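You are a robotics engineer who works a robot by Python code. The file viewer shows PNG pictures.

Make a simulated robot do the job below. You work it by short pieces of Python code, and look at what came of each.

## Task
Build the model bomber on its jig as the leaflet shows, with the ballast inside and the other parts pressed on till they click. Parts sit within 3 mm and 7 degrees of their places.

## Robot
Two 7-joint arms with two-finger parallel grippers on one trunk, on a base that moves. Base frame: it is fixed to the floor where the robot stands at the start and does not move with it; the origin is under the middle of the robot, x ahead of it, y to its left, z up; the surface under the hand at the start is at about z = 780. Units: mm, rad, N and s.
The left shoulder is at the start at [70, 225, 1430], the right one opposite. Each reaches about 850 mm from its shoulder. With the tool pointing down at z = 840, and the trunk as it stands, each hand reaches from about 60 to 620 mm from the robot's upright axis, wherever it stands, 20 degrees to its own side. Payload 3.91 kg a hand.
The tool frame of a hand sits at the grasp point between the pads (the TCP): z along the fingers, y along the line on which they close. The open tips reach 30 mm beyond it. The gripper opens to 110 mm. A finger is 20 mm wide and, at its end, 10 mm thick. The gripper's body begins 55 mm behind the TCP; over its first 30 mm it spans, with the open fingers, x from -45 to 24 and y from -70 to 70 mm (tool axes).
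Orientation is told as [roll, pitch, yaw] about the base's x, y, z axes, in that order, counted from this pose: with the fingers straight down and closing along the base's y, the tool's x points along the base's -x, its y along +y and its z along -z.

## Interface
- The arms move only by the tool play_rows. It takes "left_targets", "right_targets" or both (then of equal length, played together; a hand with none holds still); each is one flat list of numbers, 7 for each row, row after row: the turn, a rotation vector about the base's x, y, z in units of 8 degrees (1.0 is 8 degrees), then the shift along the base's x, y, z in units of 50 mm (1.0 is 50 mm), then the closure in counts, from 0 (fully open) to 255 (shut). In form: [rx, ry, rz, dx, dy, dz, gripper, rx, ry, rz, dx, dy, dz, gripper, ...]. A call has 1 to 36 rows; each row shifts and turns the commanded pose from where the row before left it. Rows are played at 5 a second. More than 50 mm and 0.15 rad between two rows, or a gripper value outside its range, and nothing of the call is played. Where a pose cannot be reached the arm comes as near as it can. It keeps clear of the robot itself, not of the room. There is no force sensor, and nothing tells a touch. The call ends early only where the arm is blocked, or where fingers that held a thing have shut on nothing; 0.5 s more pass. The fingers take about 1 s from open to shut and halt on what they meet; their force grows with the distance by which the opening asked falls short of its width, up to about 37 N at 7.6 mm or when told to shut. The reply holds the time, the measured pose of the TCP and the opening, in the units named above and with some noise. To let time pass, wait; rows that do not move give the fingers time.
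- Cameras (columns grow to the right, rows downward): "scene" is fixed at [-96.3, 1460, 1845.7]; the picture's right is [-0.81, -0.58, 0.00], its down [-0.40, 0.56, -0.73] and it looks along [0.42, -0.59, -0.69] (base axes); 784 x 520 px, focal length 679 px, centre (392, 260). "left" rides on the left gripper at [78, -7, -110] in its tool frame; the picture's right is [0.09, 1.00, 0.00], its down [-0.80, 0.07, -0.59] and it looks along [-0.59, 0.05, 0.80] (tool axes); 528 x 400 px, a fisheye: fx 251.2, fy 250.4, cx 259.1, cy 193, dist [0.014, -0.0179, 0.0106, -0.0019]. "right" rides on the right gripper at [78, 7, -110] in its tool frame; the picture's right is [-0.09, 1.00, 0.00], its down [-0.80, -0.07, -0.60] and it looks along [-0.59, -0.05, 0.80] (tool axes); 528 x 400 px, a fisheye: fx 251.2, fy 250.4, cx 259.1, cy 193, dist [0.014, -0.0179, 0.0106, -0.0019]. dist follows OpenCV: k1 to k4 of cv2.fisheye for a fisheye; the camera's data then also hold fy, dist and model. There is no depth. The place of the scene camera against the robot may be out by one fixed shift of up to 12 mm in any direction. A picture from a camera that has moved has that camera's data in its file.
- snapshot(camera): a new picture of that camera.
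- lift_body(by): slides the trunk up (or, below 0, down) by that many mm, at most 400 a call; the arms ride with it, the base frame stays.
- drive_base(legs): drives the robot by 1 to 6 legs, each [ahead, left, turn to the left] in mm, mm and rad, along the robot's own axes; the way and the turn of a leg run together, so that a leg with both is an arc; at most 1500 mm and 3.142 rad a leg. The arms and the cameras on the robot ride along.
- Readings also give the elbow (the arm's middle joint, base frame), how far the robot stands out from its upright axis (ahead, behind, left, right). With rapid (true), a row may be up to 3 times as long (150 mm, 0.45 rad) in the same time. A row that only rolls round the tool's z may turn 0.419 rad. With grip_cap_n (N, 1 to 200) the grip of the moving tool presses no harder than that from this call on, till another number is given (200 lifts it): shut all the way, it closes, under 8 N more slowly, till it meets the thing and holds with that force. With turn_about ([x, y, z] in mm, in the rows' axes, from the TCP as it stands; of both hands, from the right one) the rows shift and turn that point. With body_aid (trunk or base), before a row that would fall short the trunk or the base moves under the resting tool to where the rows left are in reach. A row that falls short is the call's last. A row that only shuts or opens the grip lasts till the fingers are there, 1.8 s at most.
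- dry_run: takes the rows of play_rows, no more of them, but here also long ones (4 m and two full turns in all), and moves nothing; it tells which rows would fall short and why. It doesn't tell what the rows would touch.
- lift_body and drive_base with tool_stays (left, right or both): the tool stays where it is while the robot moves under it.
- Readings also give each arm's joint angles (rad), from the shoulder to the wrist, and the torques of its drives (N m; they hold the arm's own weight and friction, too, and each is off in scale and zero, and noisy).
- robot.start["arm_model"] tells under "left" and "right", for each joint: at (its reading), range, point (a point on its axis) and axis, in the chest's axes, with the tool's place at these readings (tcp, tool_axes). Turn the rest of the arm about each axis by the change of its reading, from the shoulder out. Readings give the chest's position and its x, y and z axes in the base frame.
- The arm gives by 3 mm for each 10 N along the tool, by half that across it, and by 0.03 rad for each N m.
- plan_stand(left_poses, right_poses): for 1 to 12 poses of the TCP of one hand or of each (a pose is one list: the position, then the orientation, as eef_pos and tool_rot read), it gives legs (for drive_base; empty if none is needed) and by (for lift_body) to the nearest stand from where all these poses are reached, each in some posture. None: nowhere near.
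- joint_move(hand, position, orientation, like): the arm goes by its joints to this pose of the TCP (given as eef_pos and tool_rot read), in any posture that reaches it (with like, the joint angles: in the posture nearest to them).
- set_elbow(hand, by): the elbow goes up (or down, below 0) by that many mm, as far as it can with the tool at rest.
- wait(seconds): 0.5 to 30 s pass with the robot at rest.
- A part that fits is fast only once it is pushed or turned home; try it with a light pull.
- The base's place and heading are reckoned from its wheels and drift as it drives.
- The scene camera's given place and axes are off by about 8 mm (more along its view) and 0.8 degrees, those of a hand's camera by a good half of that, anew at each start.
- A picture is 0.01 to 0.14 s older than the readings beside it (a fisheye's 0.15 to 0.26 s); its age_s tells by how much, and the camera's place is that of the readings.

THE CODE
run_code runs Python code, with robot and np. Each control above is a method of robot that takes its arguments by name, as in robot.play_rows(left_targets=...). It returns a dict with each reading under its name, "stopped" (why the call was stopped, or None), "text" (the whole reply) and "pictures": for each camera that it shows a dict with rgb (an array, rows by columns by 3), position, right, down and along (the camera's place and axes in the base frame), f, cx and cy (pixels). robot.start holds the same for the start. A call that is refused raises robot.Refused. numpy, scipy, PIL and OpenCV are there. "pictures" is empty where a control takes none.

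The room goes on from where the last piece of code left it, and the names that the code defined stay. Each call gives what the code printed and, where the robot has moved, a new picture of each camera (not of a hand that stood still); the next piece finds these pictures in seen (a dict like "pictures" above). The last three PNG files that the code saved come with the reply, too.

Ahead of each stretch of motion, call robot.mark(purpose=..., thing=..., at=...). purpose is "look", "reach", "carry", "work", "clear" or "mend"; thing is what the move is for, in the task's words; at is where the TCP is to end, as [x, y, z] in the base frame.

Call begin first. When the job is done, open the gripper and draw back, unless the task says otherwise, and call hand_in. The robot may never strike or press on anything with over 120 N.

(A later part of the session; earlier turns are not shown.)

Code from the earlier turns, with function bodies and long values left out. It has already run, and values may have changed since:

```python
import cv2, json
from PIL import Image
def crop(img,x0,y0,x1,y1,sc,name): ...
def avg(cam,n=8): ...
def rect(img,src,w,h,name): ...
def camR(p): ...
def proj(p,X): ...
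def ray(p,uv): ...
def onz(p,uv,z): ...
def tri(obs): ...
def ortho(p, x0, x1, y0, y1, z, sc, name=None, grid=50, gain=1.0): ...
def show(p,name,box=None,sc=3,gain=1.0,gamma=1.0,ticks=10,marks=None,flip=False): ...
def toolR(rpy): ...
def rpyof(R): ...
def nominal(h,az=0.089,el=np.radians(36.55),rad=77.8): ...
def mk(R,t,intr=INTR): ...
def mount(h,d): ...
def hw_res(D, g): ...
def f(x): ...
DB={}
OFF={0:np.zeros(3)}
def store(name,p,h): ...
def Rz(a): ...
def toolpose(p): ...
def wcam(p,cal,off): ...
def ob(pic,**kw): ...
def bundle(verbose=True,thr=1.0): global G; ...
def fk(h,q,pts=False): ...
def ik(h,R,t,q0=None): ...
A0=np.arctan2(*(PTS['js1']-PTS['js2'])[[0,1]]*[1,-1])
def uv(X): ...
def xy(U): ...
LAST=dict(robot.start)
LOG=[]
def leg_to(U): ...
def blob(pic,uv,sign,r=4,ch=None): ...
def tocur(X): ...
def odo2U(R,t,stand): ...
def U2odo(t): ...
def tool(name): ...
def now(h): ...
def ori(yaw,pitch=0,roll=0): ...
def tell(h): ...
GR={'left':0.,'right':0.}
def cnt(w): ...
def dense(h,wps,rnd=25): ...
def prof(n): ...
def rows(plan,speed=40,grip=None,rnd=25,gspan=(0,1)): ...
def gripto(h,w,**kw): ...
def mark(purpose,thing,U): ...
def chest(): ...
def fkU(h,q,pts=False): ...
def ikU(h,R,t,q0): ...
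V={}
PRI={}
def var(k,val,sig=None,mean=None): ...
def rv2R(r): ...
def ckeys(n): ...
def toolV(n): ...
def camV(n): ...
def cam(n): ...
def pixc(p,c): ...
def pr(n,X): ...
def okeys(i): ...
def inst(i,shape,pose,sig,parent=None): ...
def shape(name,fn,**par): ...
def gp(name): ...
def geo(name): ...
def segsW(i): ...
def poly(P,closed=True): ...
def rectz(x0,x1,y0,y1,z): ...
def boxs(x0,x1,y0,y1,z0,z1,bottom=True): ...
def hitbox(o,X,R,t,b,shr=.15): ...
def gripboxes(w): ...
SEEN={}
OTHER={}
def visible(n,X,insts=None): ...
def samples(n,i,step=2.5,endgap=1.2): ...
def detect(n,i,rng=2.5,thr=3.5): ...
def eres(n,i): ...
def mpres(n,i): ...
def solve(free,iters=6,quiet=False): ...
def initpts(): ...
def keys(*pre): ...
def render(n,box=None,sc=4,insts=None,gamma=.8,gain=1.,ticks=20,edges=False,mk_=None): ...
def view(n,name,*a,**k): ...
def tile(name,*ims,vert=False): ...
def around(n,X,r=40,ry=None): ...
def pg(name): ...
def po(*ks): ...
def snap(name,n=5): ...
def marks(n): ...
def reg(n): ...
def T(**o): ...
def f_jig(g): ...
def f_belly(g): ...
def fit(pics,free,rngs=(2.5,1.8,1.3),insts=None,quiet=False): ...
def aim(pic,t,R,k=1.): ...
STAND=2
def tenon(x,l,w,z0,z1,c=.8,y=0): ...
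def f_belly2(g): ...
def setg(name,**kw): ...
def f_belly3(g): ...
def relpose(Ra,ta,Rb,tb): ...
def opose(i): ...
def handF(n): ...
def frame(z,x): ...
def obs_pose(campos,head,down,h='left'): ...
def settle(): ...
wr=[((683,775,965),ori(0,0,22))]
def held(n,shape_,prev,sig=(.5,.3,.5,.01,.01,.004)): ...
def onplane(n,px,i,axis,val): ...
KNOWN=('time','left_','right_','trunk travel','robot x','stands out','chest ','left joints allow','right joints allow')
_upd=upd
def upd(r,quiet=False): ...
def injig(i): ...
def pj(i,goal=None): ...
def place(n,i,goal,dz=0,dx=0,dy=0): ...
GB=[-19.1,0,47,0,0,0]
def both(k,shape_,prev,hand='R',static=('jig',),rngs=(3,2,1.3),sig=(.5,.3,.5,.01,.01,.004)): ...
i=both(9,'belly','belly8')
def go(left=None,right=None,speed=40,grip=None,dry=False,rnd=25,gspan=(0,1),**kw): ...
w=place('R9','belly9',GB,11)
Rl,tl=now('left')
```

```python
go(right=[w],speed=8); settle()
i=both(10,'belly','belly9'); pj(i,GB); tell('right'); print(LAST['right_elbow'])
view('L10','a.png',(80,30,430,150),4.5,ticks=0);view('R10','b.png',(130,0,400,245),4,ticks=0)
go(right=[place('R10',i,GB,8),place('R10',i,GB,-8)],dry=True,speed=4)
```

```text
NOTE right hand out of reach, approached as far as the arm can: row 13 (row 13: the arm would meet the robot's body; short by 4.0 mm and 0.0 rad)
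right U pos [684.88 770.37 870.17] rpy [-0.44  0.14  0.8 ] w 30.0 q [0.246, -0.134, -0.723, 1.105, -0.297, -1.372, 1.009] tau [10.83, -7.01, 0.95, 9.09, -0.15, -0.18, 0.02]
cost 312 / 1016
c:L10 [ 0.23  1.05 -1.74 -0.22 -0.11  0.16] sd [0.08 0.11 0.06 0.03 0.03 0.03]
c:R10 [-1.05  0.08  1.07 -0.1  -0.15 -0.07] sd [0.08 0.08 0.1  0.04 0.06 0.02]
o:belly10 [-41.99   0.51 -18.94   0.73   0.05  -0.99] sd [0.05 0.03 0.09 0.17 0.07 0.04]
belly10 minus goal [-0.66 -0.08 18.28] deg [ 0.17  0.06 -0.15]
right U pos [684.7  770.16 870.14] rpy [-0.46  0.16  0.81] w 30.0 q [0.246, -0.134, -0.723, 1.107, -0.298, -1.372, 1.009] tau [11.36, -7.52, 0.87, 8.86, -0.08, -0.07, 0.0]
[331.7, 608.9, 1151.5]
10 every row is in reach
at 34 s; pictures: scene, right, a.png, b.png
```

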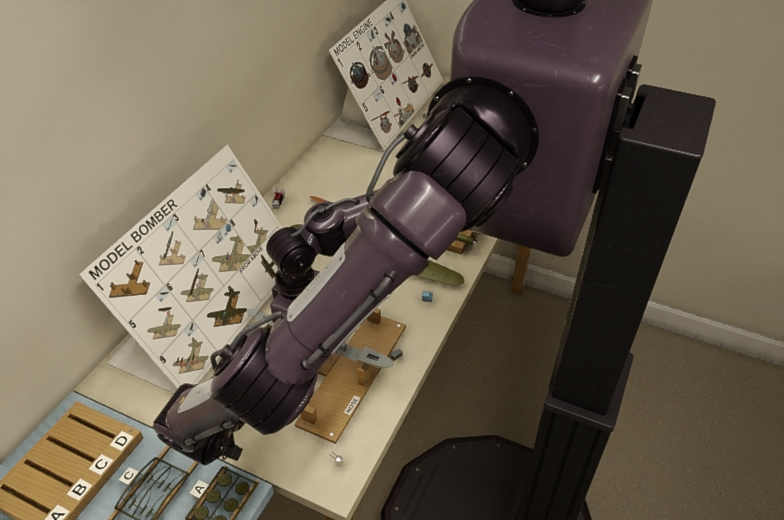

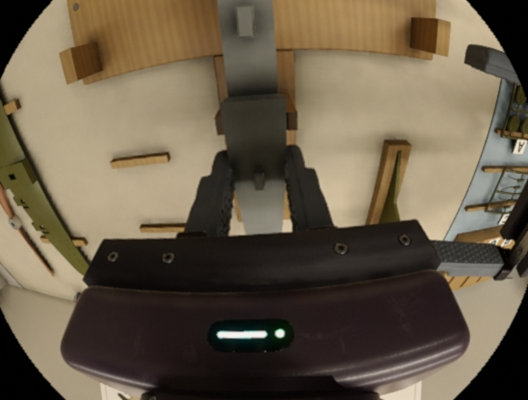

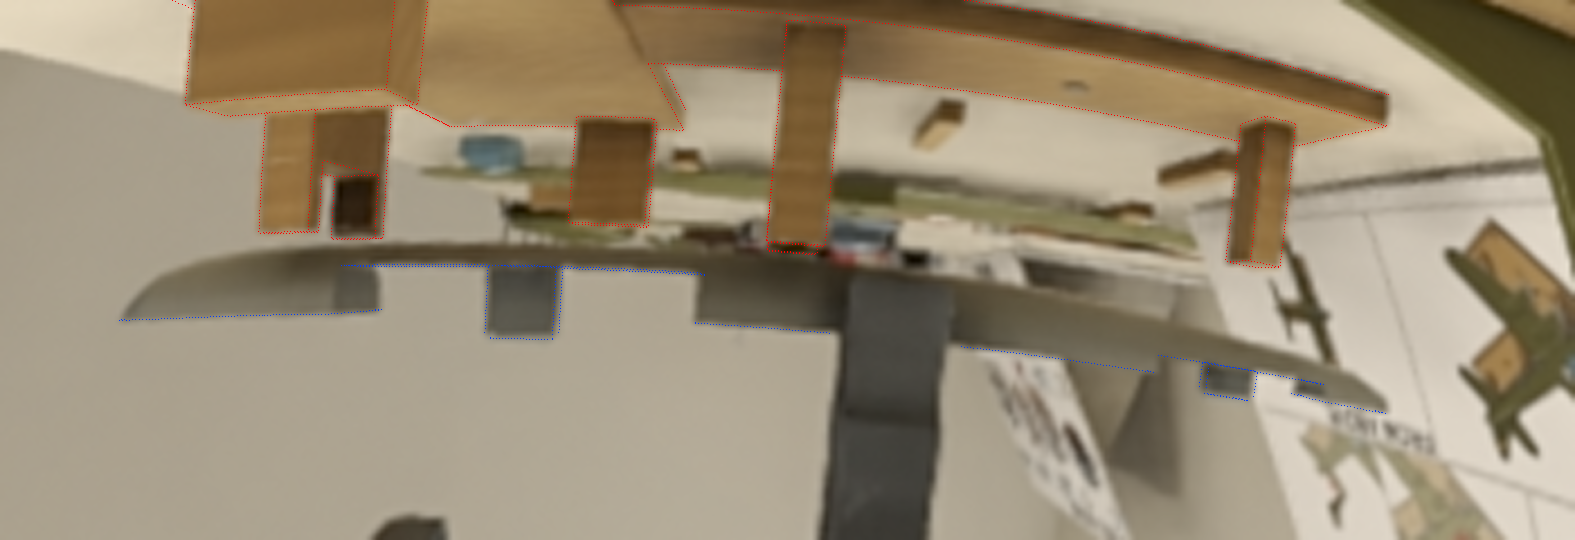

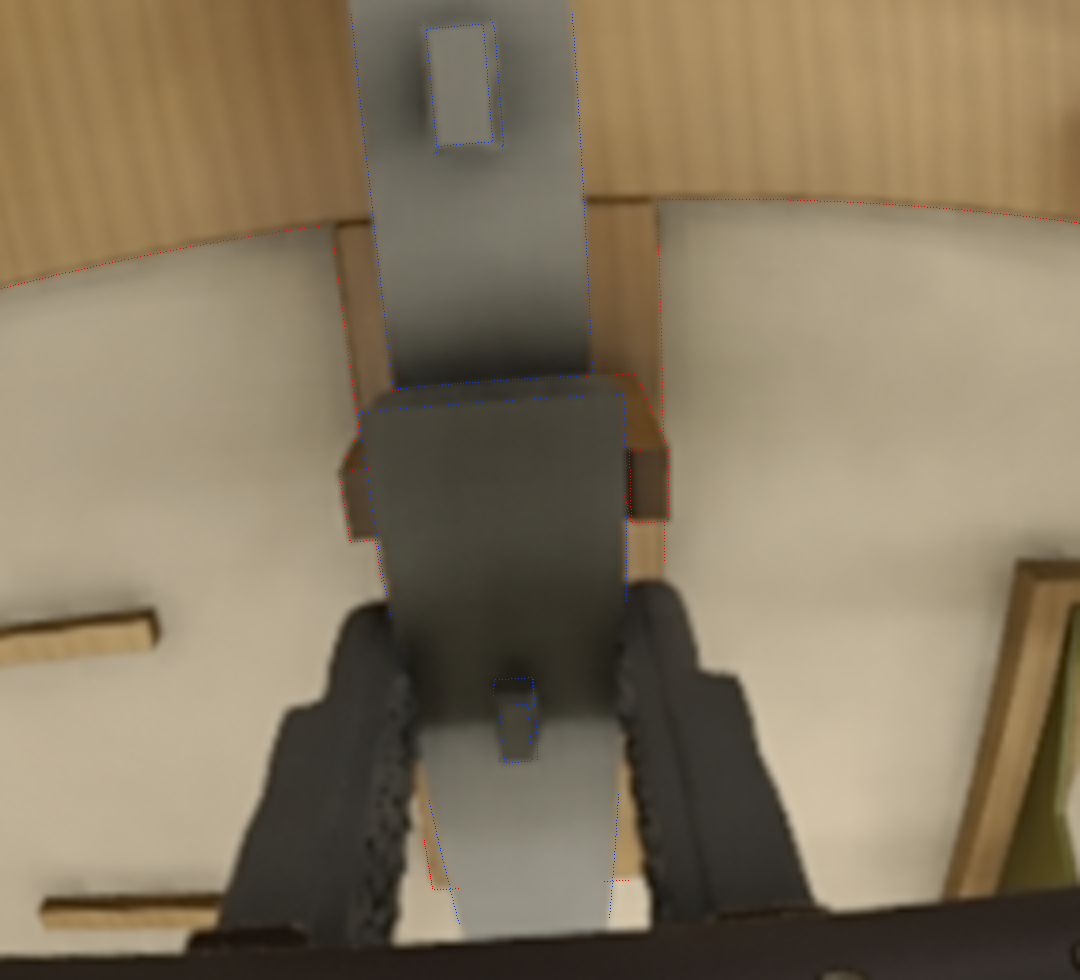

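```python
r=upd(robot.set_elbow(hand='right',by=20)); settle(); tell('right'); print(LAST['right_elbow'])
i=both(11,'belly','belly10'); pj(i,GB)
go(right=[place('R11',i,GB,8),place('R11',i,GB,-8)],dry=True,speed=4)
```

```text
right U pos [684.68 770.21 870.01] rpy [-0.47  0.18  0.8 ] w 30.0 q [0.421, -0.091, -0.836, 0.988, -0.836, -1.239, 1.606] tau [13.05, -7.41, 2.61, 7.98, 0.04, -0.02, -0.04]
[377.9, 607.3, 1170.6]
cost 309 / 1018
c:L11 [ 0.19  1.05 -1.6  -0.22 -0.13  0.17] sd [0.08 0.11 0.06 0.03 0.03 0.03]
c:R11 [-1.12 -0.22  1.18 -0.07 -0.14 -0.07] sd [0.08 0.08 0.1  0.04 0.06 0.02]
o:belly11 [-41.94   0.54 -18.96   0.65   0.04  -0.99] sd [0.05 0.03 0.09 0.17 0.07 0.04]
belly11 minus goal [-0.7  -0.29 18.24] deg [ 0.1   0.08 -0.16]
10 every row is in reach
at 36 s; pictures: scene
```

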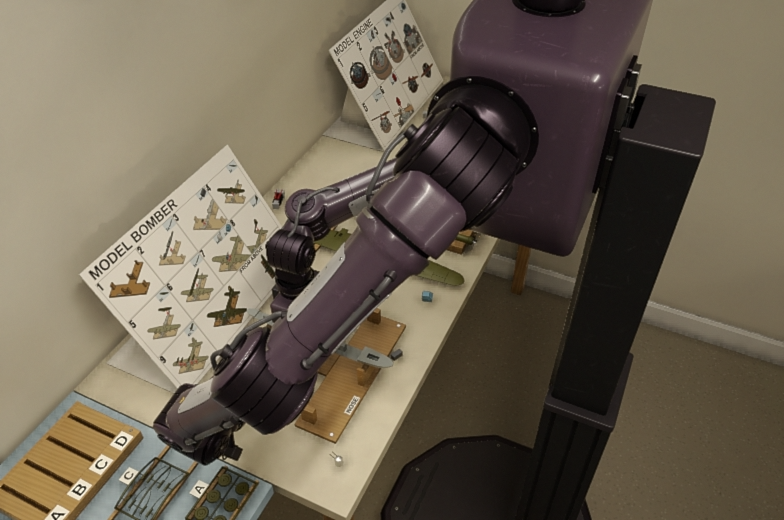

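```python
w=[place('R11',i,GB,10),place('R11',i,GB,2)]; print(w[-1][0])
go(right=w,speed=4,rnd=2); settle()
i=both(12,'belly','belly11'); pj(i,GB); tell('right')
view('L12','a.png',(80,30,430,150),4.5,ticks=0)
```

```text
[685.357 770.645 853.824]
right U pos [683.68 771.32 852.92] rpy [-0.55  0.26  1.3 ] w 30.0 q [0.442, -0.099, -0.881, 0.916, -0.775, -1.178, 1.566] tau [13.44, -6.61, 2.66, 8.41, -0.18, -0.05, -0.02]
cost 425 / 1077
c:L12 [ 0.32  1.1  -1.75 -0.24 -0.12  0.16] sd [0.08 0.12 0.06 0.03 0.03 0.03]
c:R12 [ 0.2  -0.53  0.8  -0.1  -0.03 -0.06] sd [0.07 0.05 0.1  0.03 0.07 0.02]
o:belly12 [-41.92   0.47 -19.19   1.62  -0.05  -0.98] sd [0.05 0.03 0.08 0.16 0.07 0.04]
belly12 minus goal [-0.38  0.16  0.89] deg [0.98 0.16 0.36]
right U pos [683.72 771.45 853.13] rpy [-0.53  0.25  1.3 ] w 30.0 q [0.442, -0.099, -0.881, 0.916, -0.777, -1.178, 1.567] tau [12.92, -6.54, 2.39, 8.01, -0.06, 0.02, -0.01]
at 38 s; pictures: scene, right, a.png
```

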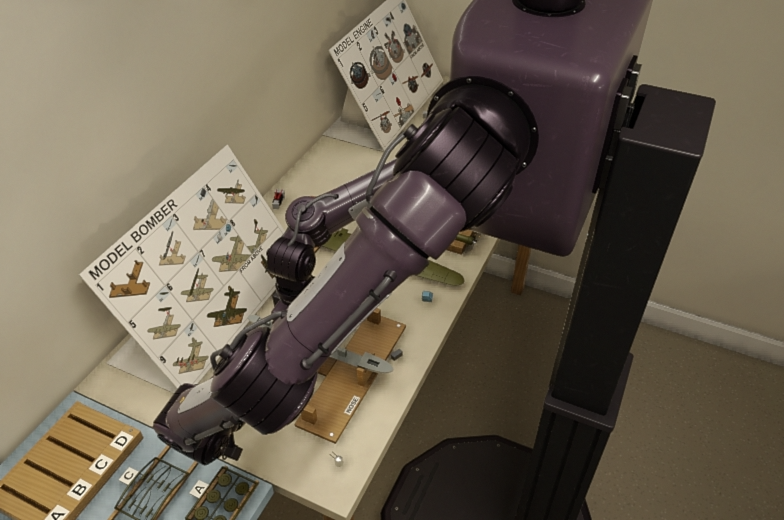

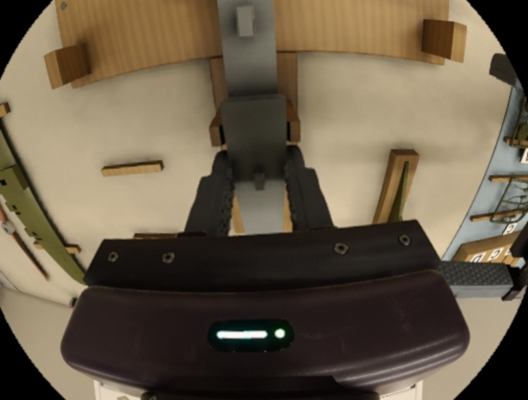

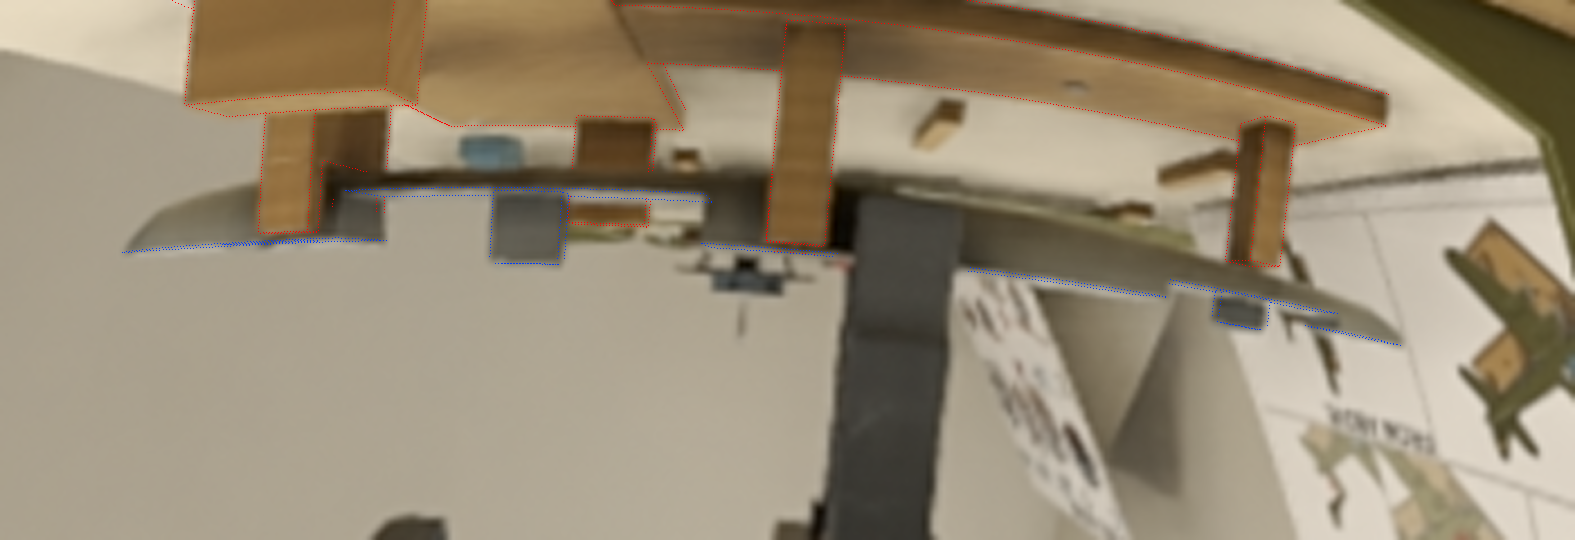

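```python
def nudge(h,d,n=3,rot=(0,0,0),hold=0,**kw):
    M=Rz(A0-OFF[STAND][2]); row=list(M@np.radians(rot)/np.radians(8)/n)+list(M@np.array(d,float)/50/n)+[GR[h]]
    r=upd(robot.play_rows(**{h+'_targets':[float(x) for x in row*n+[0,0,0,0,0,0,GR[h]]*hold]},**kw)); tell(h); return r
TAU={}
def tare(h): TAU[h]=np.mean([e[h+'_joint torques'] for e in LOG[-2:]],0)
def force(h):
    q=np.array(LAST[h+'_joint angles']); t=fkU(h,q)[1]; J=np.array([(fkU(h,q+np.eye(7)[j]*1e-4)[1]-t)/1e-4/1e3 for j in range(7)])
    wt=1/np.array([.5,.5,.35,.35,.12,.12,.1]); F=np.linalg.lstsq(J*wt[:,None],(np.array(LAST[h+'_joint torques'])-TAU[h])*wt,rcond=None)[0]; print('force by hand',np.round(F,1)); return F
tare('right')
mark('work','press the belly home on the jig',now('right')[1]-[0,0,1])
nudge('right',(0,0,-7),4,rot=(0,0,-.3),hold=1); force('right')
i=both(13,'belly','belly12'); pj(i,GB)
view('L13','a.png',(80,30,430,150),4.5,ticks=0)
```

```text
right U pos [685.09 772.44 852.96] rpy [-0.49  0.37  1.23] w 30.0 q [0.449, -0.11, -0.878, 0.894, -0.77, -1.175, 1.559] tau [9.29, -6.2, 1.33, 4.27, 0.33, 0.94, 0.07]
force by hand [  2.7   5.4 -17.1]
cost 472 / 1094
c:L13 [ 0.63  1.26 -2.73 -0.25 -0.15  0.18] sd [0.08 0.12 0.06 0.03 0.03 0.03]
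c:R13 [-1.05 -1.51  0.16 -0.13  0.18 -0.17] sd [0.06 0.05 0.1  0.03 0.07 0.02]
o:belly13 [-41.88   0.37 -19.29   2.22  -0.14  -0.92] sd [0.05 0.03 0.08 0.16 0.07 0.04]
belly13 minus goal [-0.32  0.23  0.23] deg [1.59 0.4  0.22]
at 39 s; pictures: scene, a.png
```

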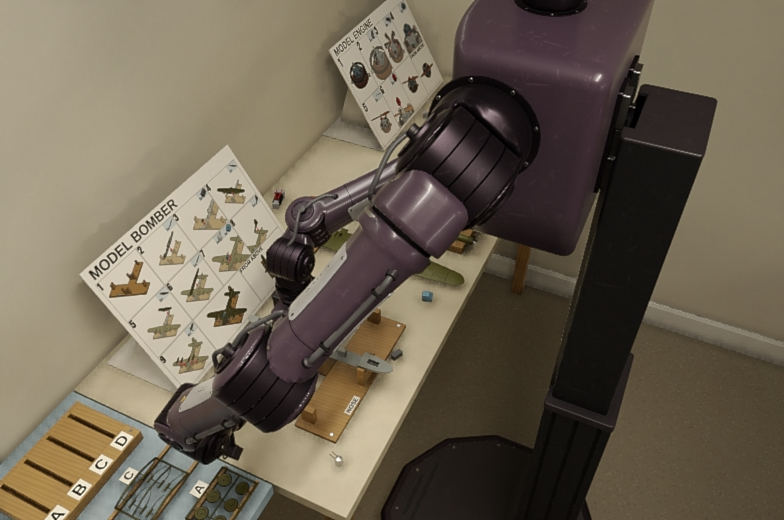

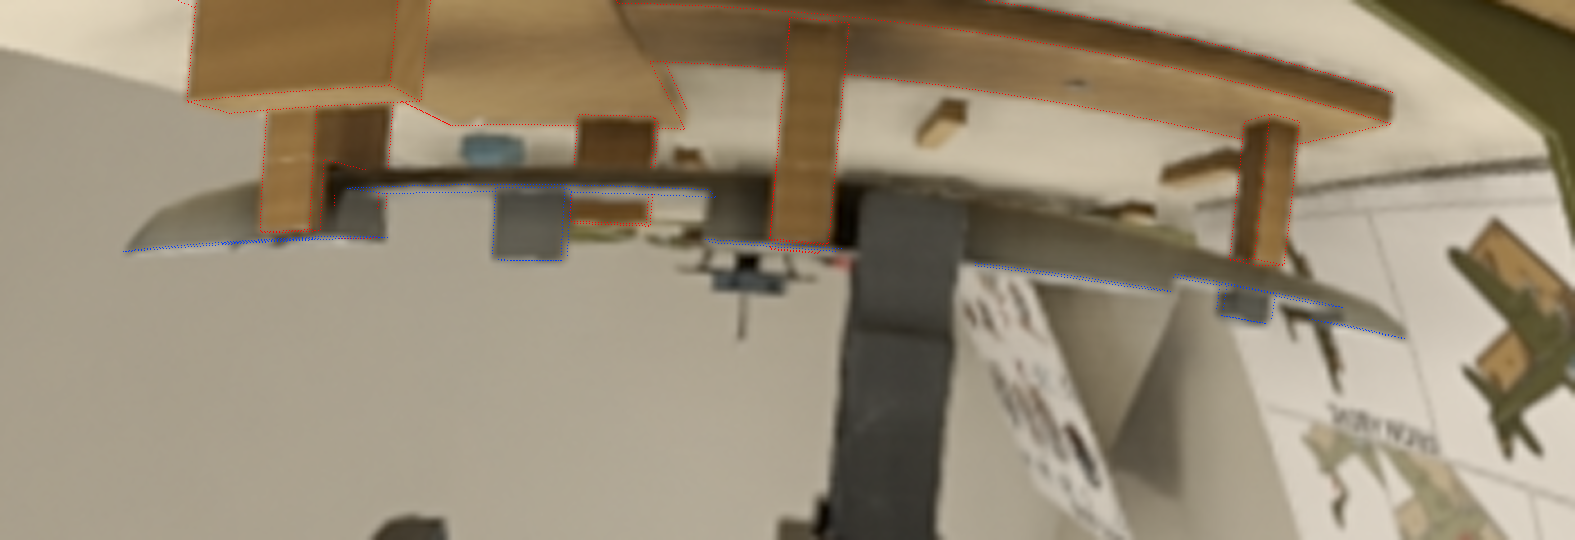

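```python
nudge('right',(0,0,3),2,hold=1); F=force('right')
if F[2]<-3:
    nudge('right',(0,0,5.5),3,hold=1); F=force('right')
i=both(14,'belly','belly13'); pj(i,GB)
view('L14','a.png',(80,30,430,150),4.5,ticks=0)
```

```text
right U pos [685.1  772.42 852.98] rpy [-0.43  0.36  1.21] w 30.0 q [0.445, -0.106, -0.876, 0.902, -0.773, -1.176, 1.56] tau [11.11, -5.8, 2.29, 6.74, 0.08, 0.21, 0.09]
force by hand [ 1.   1.4 -6.7]
right U pos [684.54 772.65 855.48] rpy [-0.54  0.29  0.91] w 30.0 q [0.438, -0.099, -0.871, 0.925, -0.78, -1.19, 1.569] tau [12.86, -7.38, 2.45, 7.72, 0.03, -0.1, -0.02]
force by hand [ 0.2  0.3 -0.9]
cost 435 / 1071
c:L14 [-0.56  0.97 -2.83 -0.21 -0.12  0.14] sd [0.09 0.12 0.06 0.03 0.03 0.03]
c:R14 [-0.11 -2.5  -0.61 -0.12  0.21 -0.09] sd [0.07 0.06 0.1  0.03 0.07 0.02]
o:belly14 [-41.87   0.47 -19.44   1.65  -0.12  -0.94] sd [0.05 0.03 0.08 0.16 0.07 0.04]
belly14 minus goal [ 0.08 -0.31  1.78] deg [ 0.98  0.37 -0.03]
at 41 s; pictures: scene, a.png
```

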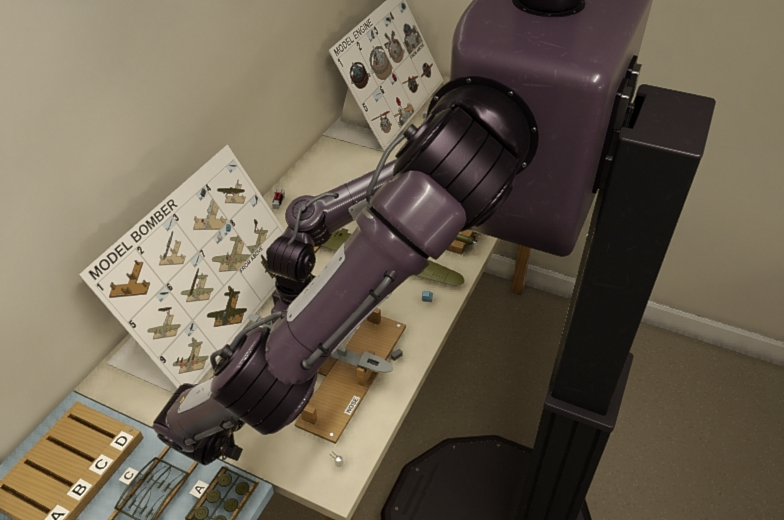

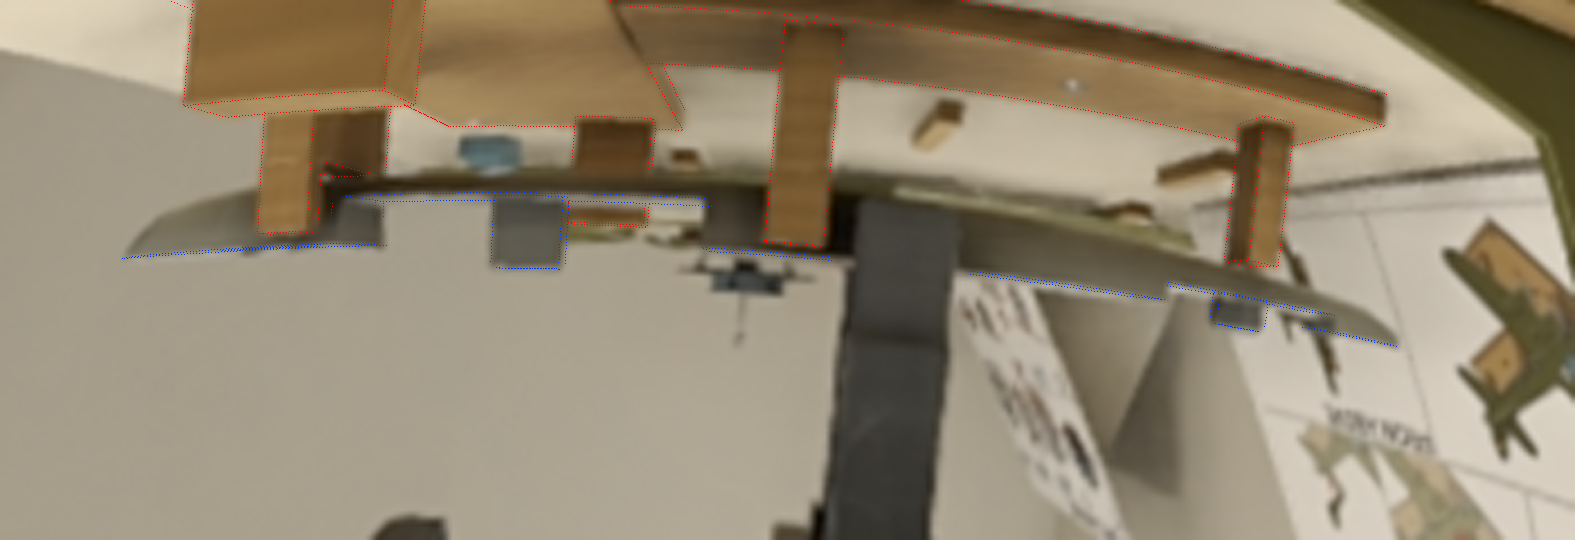

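```python
fit(list(SEEN),keys('m:','G','s:','c:','p:','o:','g:'),(1.5,1.2))
pg('jig');pg('belly')
for k in (10,11,12,13,14): pj('belly%d'%k,GB)
def scan(n,i,P0,P1,m=60):
    R,t=opose(i); s=np.linspace(0,1,m); P=np.array(P0,float)+s[:,None]*(np.array(P1,float)-P0); u=pr(n,P@R.T+t).astype(np.float32)
    c=cv2.remap(DB[n]['flt'].astype(np.float32),u[None,:,0],u[None,:,1],cv2.INTER_CUBIC)[0]; g=np.linalg.norm(c[4:]-c[:-4],axis=1); return P[2+np.argmax(g)]
for x in (-120,-100,-80,0,60,80,100,115,123,130,140): print(x,np.round(scan('L10','belly10',(x,0,-19),(x,0,-13 if x<70 else -7))[2],1),end='; ')
def sideview(n,i,x0,x1,z0,z1,sc=5,y=0,grid=10,gamma=.7,axis=1):
    R,t=opose(i) if isinstance(i,str) else i; xs=x0+(np.arange(int((x1-x0)*sc))+.5)/sc; zs=z1-(np.arange(int((z1-z0)*sc))+.5)/sc; X,Z=np.meshgrid(xs,zs); Y=np.full_like(X,y)
    P=np.stack([(Y,X,Z),(X,Y,Z),(X,Z,Y)][axis],-1); u=pr(n,P.reshape(-1,3)@R.T+t).reshape(*X.shape,2).astype(np.float32)
    o=(np.clip(cv2.remap(DB[n]['flt'].astype(np.float32),u[...,0],u[...,1],cv2.INTER_CUBIC)/255,0,1)**gamma*255).astype(np.uint8)
    for x in range(int(np.ceil(x0/grid)*grid),int(x1),grid):
        for z in range(int(np.ceil(z0/grid)*grid),int(z1)+1,grid): cv2.circle(o,(int((x-x0)*sc),int((z1-z)*sc)),1,(255,0,0) if x and z else (0,0,255),-1)
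        cv2.putText(o,str(x),(int((x-x0)*sc)-10,10),0,.36,(255,0,0),1)
    for z in range(int(np.ceil(z0/grid)*grid),int(z1),grid): cv2.putText(o,str(z),(0,int((z1-z)*sc)+4),0,.36,(255,0,0),1)
    return o
def topview(n,i,x0,x1,y0,y1,sc=5,z=0,**k): return sideview(n,i,x0,x1,y0,y1,sc,z,axis=2,**k)
tile('a.png',*[sideview(n,'jig',-175,160,20,75 if n=='L10' else 60,4.6) for n in ('L10','L12','L13','L14')],vert=True)
```

```text
cost 3163 / 10960
jig {'x0': (-123.69, 0.18), 'x1': (-39.87, 0.06), 'x2': (123.9, 0.21), 'W': (148.66, 0.2), 'w': (29.69, 0.05), 'th': (7.59, 0.04), 'xf': (-109.21, 0.15), 'ct': (5.9, 0.02), 'fi': (18.0, 0.13), 'fo': (24.58, 0.09), 'zf': (31.24, 0.11), 'ri': (19.1, 0.04), 'ro': (24.77, 0.04), 'zr': (30.53, 0.25), 'ze': (46.83, 0.08), 'tx0': (103.72, 0.15), 'tx1': (111.45, 0.17), 'tw': (7.5, 0.1), 'tz': (35.33, 0.12), 'px0': (-73.3, 0.1), 'px1': (-47.78, 0.07), 'py0': (123.47, 0.17), 'py1': (135.16, 0.18), 'pz': (36.46, 0.06), 'kl': (5.58, 0.3), 'kw': (2.76, 0.22), 'kz': (37.94, 0.44)}
belly {'w0': (17.03, 0.04), 'w25': (16.8, 0.04), 'w50': (15.88, 0.07), 'w75': (14.42, 0.05), 'w100': (12.61, 0.09), 'xt0': (101.88, 0.21), 'xt1': (146.84, 0.28), 'xT': (168.24, 0.38), 'wt1': (9.52, 0.28), 'wt2': (7.4, 0.27), 'wT': (4.12, 0.41), 'xn': (-79.89, 0.28), 'wn': (17.07, 0.57), 'wn100': (15.8, 0.49), 'wn115': (14.54, 0.48), 'wn130': (11.92, 0.55), 'wn142': (5.21, 0.77), 'xN': (-146.86, 1.86), 'wf': (13.69, 0.03), 'zf': (-10.95, 0.04), 'wq0': (11.87, 0.11), 'wq1': (8.62, 0.12), 'zq': (-4.11, 0.06), 'ax': (-40.24, 0.07), 'al': (7.87, 0.03), 'aw': (3.95, 0.02), 'az': (5.35, 0.08), 'bx': (47.35, 0.12), 'bl': (5.72, 0.07), 'bw': (2.93, 0.03), 'bz': (5.86, 0.16), 'cx': (124.71, 0.22), 'cl': (6.23, 0.15), 'cw': (2.06, 0.11), 'cz': (3.39, 0.12), 'kx': (-104.47, 0.47),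 'kl': (10.92, 0.4), 'kw': (5.07, 0.26)}
belly10 minus goal [-0.62 -0.17 18.13] deg [ 0.18  0.06 -0.14]
belly11 minus goal [-0.65 -0.34 18.08] deg [ 0.18  0.08 -0.14]
belly12 minus goal [-0.3   0.11  0.7 ] deg [1.22 0.15 0.38]
belly13 minus goal [-0.26  0.18  0.08] deg [1.67 0.41 0.23]
belly14 minus goal [ 0.14 -0.41  1.54] deg [ 1.42  0.36 -0.02]
-120 -14.0; -100 -15.3; -80 -18.0; 0 -17.6; 60 -15.0; 80 -15.9; 100 -12.9; 115 -11.7; 123 -11.3; 130 -10.7; 140 -10.3;
at 41 s; pictures: a.png
```

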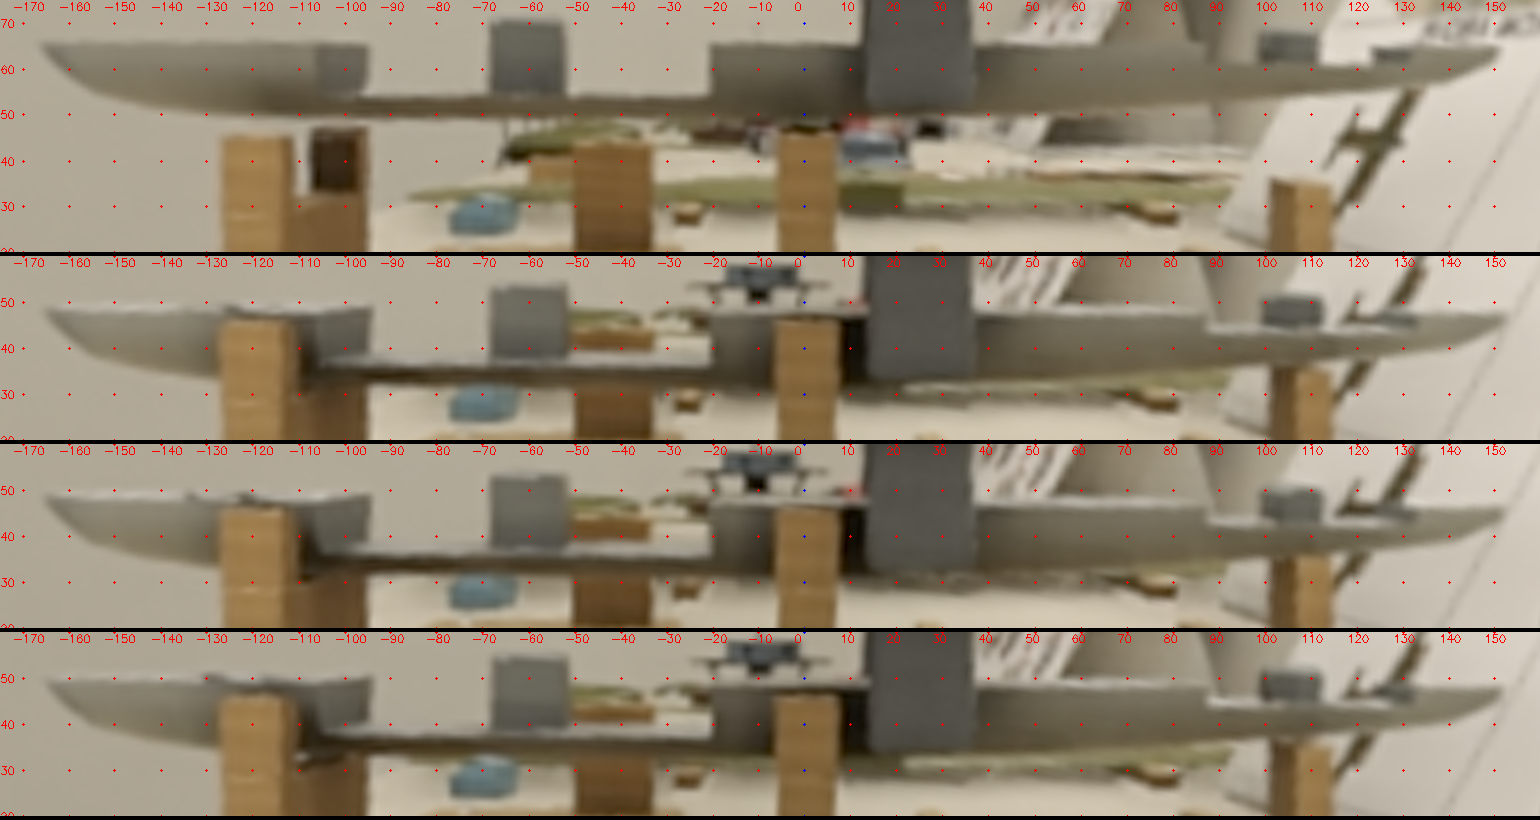

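```python
GB=[-19.2,0,46.6,0,0,0]
mark('work','press the belly home on the jig again',now('right')[1]-[0,0,2.5])
nudge('right',(0,0,7),3,rot=(0,-.45,0))
i=both(15,'belly','belly14'); v=pj(i,GB)
```

```text
right U pos [684.07 768.96 861.48] rpy [-0.41 -0.17  0.95] w 30.0 q [0.426, -0.089, -0.86, 0.963, -0.796, -1.21, 1.581] tau [12.77, -7.4, 2.38, 8.11, -0.13, -0.12, 0.06]
cost 364 / 1073
c:L15 [-1.    1.03 -2.46 -0.17 -0.14  0.15] sd [0.08 0.12 0.06 0.03 0.03 0.03]
c:R15 [-0.04 -0.1   0.5  -0.07  0.12 -0.17] sd [0.07 0.06 0.1  0.03 0.06 0.02]
o:belly15 [-41.84   0.53 -19.27   1.     0.24  -0.95] sd [0.05 0.03 0.08 0.15 0.07 0.04]
belly15 minus goal [ 0.48 -0.7   8.61] deg [ 0.52  0.19 -0.07]
at 41 s; pictures: scene, right
```

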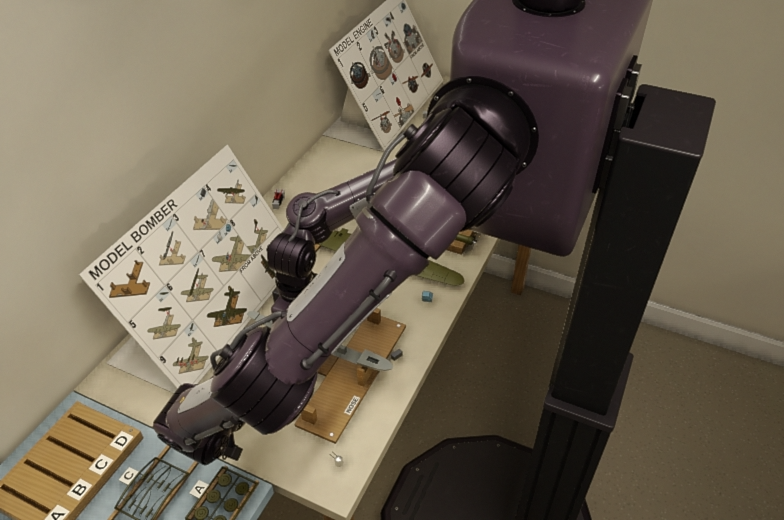

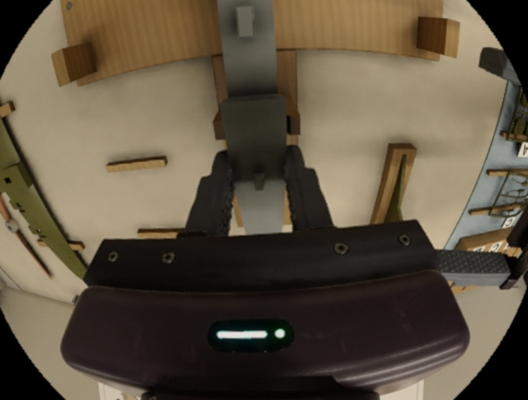

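```python
tare('right')
nudge('right',(0,0,-20),8,rot=(0,-.3,0),hold=2,grip_cap_n=200); force('right')
i=both(16,'belly','belly15',sig=(1,.3,2,.01,.02,.004)); v=pj(i,GB)
tile('a.png',*[sideview(n,'jig',-175,160,20,60,4.6) for n in ('L13','L16')],vert=True)
```

```text
right U pos [685.07 769.27 852.84] rpy [-0.66 -0.26  1.26] w 29.9 q [0.449, -0.105, -0.887, 0.897, -0.752, -1.169, 1.548] tau [5.98, -2.81, 0.36, 1.48, 0.8, 1.23, 0.08]
force by hand [  6.    6.8 -30.3]
cost 416 / 1086
c:L16 [-0.22  1.87 -1.77 -0.2  -0.13  0.18] sd [0.08 0.12 0.06 0.03 0.03 0.03]
c:R16 [-0.96  0.23  0.4   0.09  0.13 -0.13] sd [0.06 0.05 0.1  0.03 0.06 0.02]
o:belly16 [-41.88   0.46 -18.6    1.72   0.6   -0.92] sd [0.05 0.03 0.08 0.16 0.07 0.04]
belly16 minus goal [ 0.55 -0.4   0.48] deg [1.16 0.46 0.31]
at 44 s; pictures: scene, right, a.png
```

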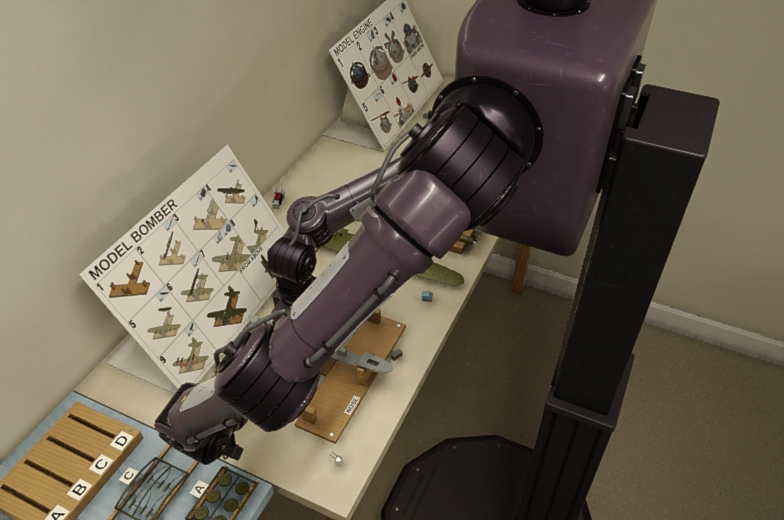

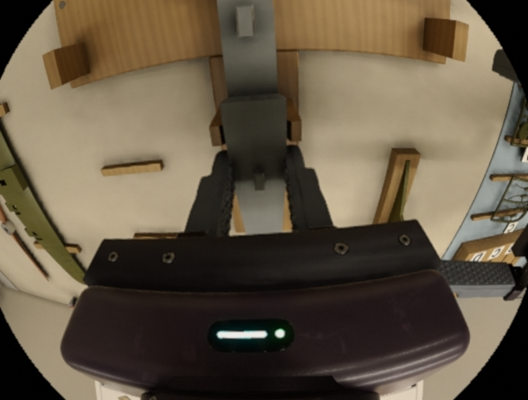

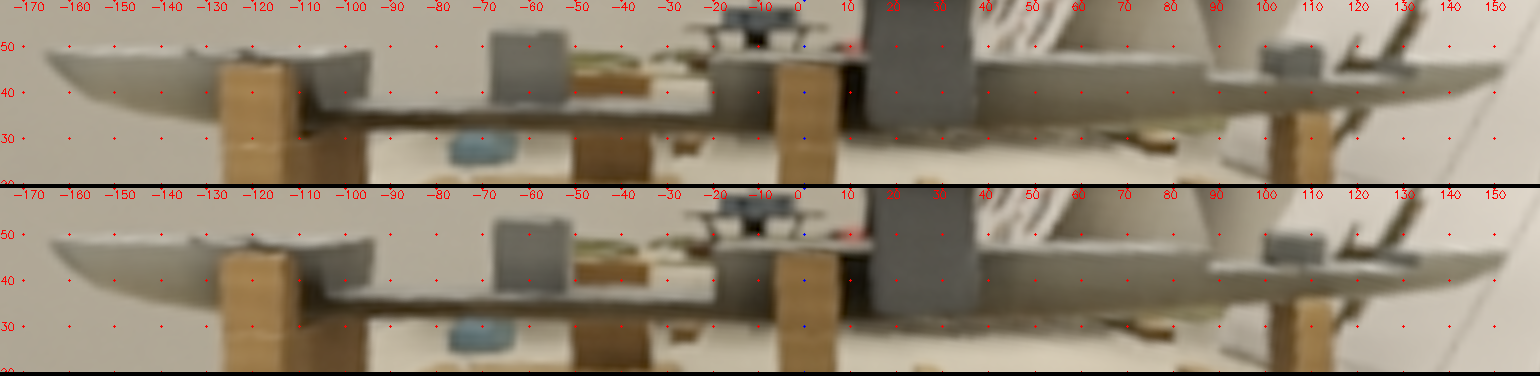

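```python
TL=V['p:lfTL'];BR=V['p:lfBR']; ex=np.array([0,-1.,0]); ez=TL-BR; ez[1]=0; Hh=np.linalg.norm(ez); ez/=Hh
LF=(np.array([ex,np.cross(ez,ex),ez]).T,np.array([BR[0],TL[1],BR[2]]))
Image.fromarray(sideview('L8',LF,0,420,0,Hh,3.6,grid=1000,gamma=1.2)).save('a.png')
```

```text
at 44 s; pictures: a.png
```

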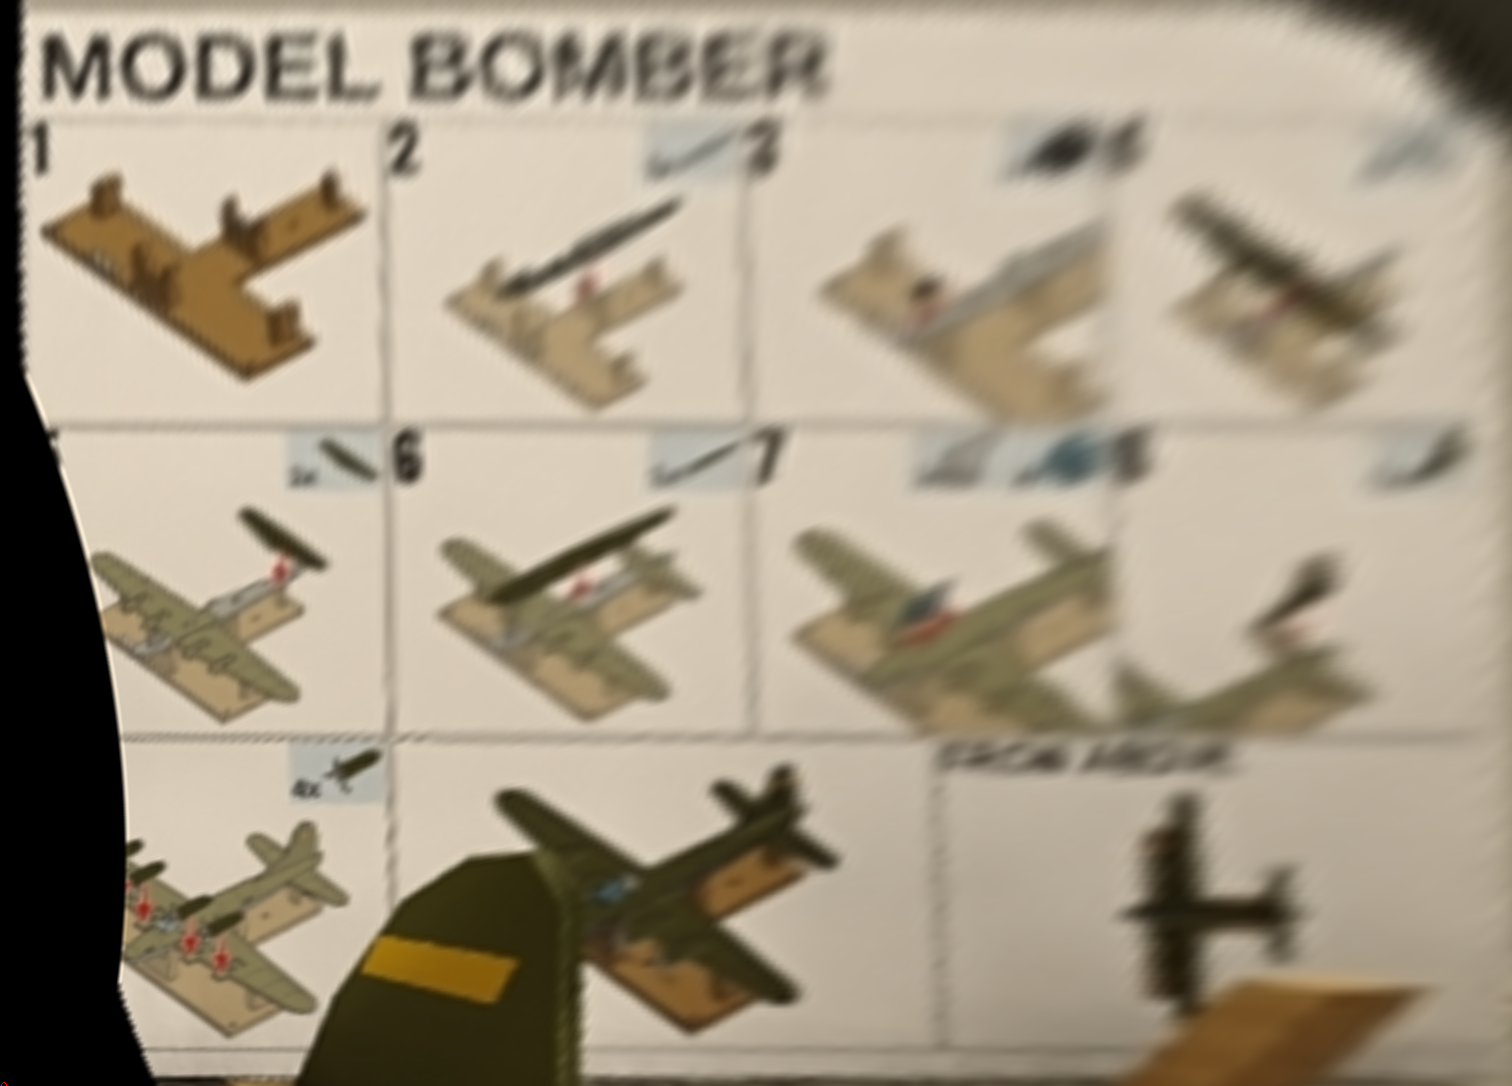

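```python
for n in ('L15','L14','L16'):
    v=injig('belly'+n[1:]); print(n,'z front',v[2]+90*v[4],'pin',v[2]-19*v[4],'tail',v[2]-124*v[4])
tile('a.png',*[np.hstack([sideview(n,'jig',-125,-85,24,46,13,grid=5),sideview(n,'jig',-20,20,24,46,13,grid=5),sideview(n,'jig',90,125,28,50,13,grid=5)]) for n in ('L8','L15','L14','L16')],vert=True)
for x in (-100,-90,-80,-70,-60,-50,-40,-30,-20,-10,0,10,30,60,70,80,90,100,110,120): print(x,np.round(scan('L9','belly9',(x,0,-21),(x,0,-12 if x<70 else -7))[2],1),end='; ')
print(camV('L9')[1],opose('belly9')[1])
```

```text
L15 z front 55.50379173696897 pin 55.14417801382679 tail 54.79776112456139
L14 z front 49.10286038819018 pin 48.415824078858876 tail 47.754000111154404
L16 z front 47.80727924119271 pin 46.92837634757011 tail 46.08172677114467
-100 -16.0; -90 -16.4; -80 -16.7; -70 -20.7; -60 -14.3; -50 -18.1; -40 -17.6; -30 -17.9; -20 -17.8; -10 -18.1; 0 -18.1; 10 -17.5; 30 -17.8; 60 -16.0; 70 -15.5; 80 -15.1; 90 -14.1; 100 -13.4; 110 -12.7; 120 -11.3; [ 658.018 1028.373  846.471] [634.967 767.945 930.329]
at 44 s; pictures: a.png
```

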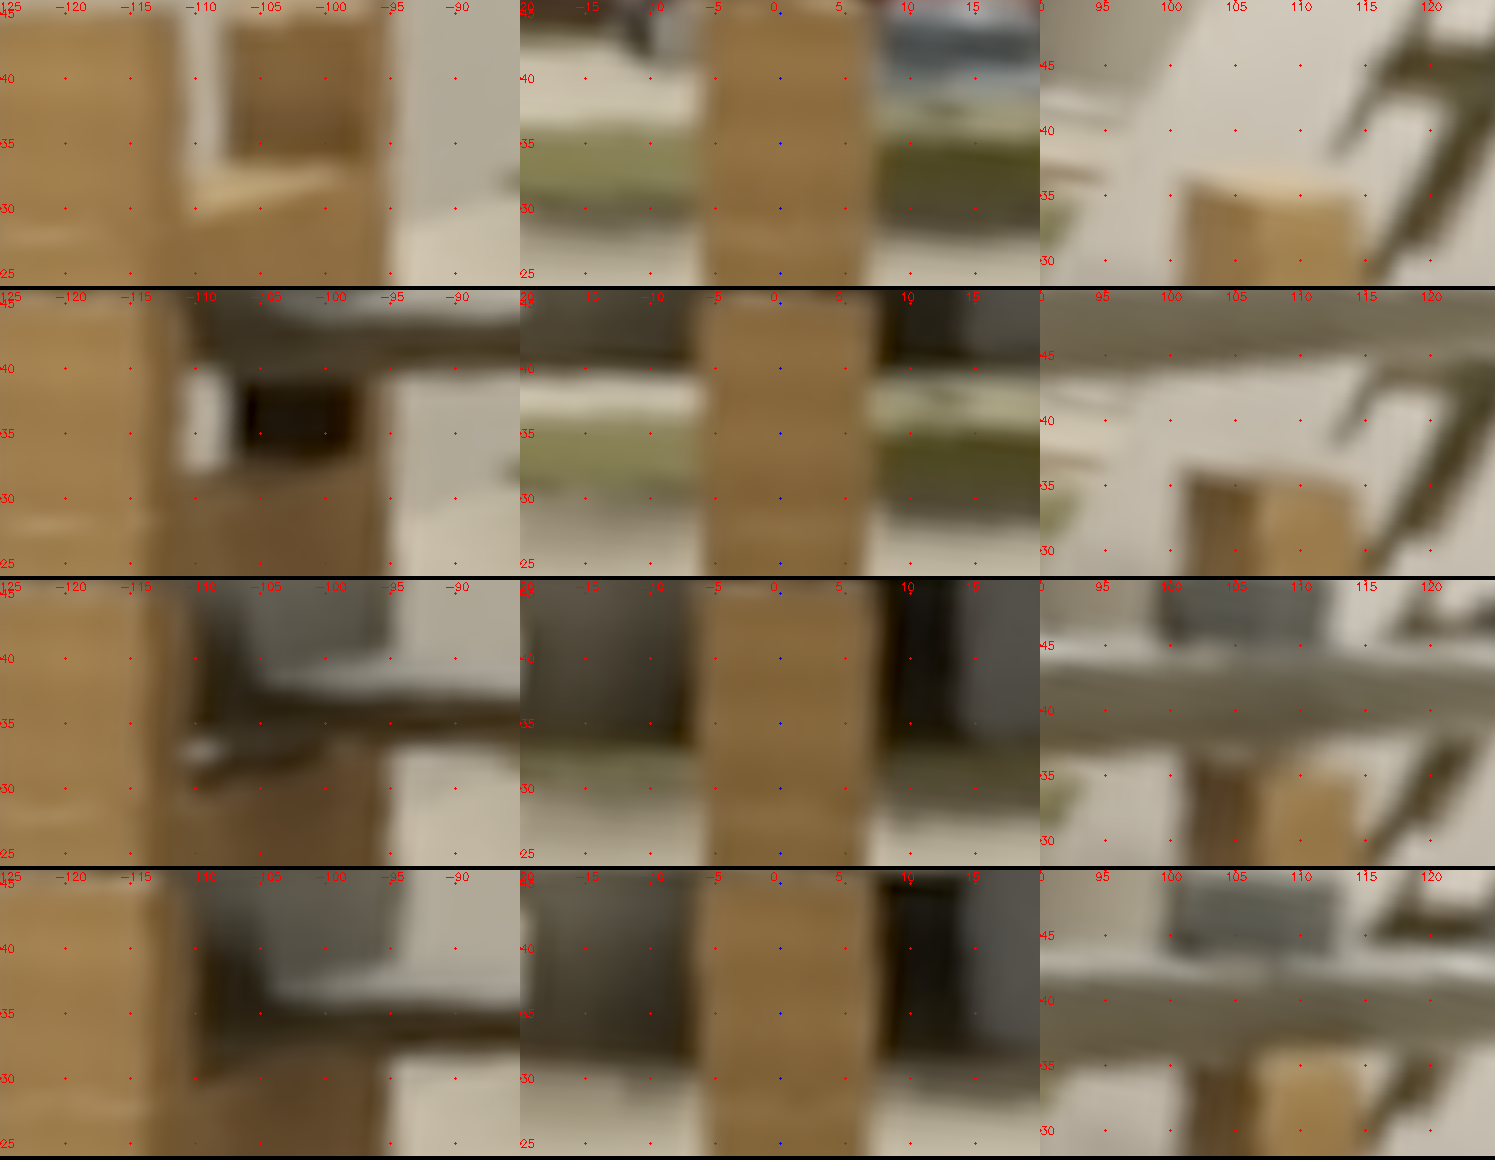

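```python
GB=[-19.1,0,46.95,0,0,0]
nudge('right',(0,0,13),5,hold=1); F=force('right')
i=both(17,'belly','belly16',sig=(1,.3,2,.01,.02,.004)); v=pj(i,GB)
```

```text
right U pos [683.87 770.88 853.81] rpy [-0.59 -0.54  1.13] w 29.9 q [0.431, -0.091, -0.888, 0.939, -0.756, -1.187, 1.56] tau [12.42, -6.49, 2.37, 8.38, -0.04, 0.06, 0.02]
force by hand [ 0.3  0.4 -0.8]
cost 404 / 1090
c:L17 [ 0.09  1.8  -2.36 -0.26 -0.12  0.2 ] sd [0.08 0.12 0.06 0.03 0.03 0.03]
c:R17 [-0.34 -0.79  0.21 -0.14  0.16 -0.12] sd [0.07 0.05 0.1  0.03 0.07 0.02]
o:belly17 [-41.83   0.43 -18.94   2.37   0.64  -0.92] sd [0.05 0.03 0.08 0.16 0.07 0.04]
belly17 minus goal [0.01 0.19 0.39] deg [1.64 0.25 0.19]
at 45 s; pictures: scene
```

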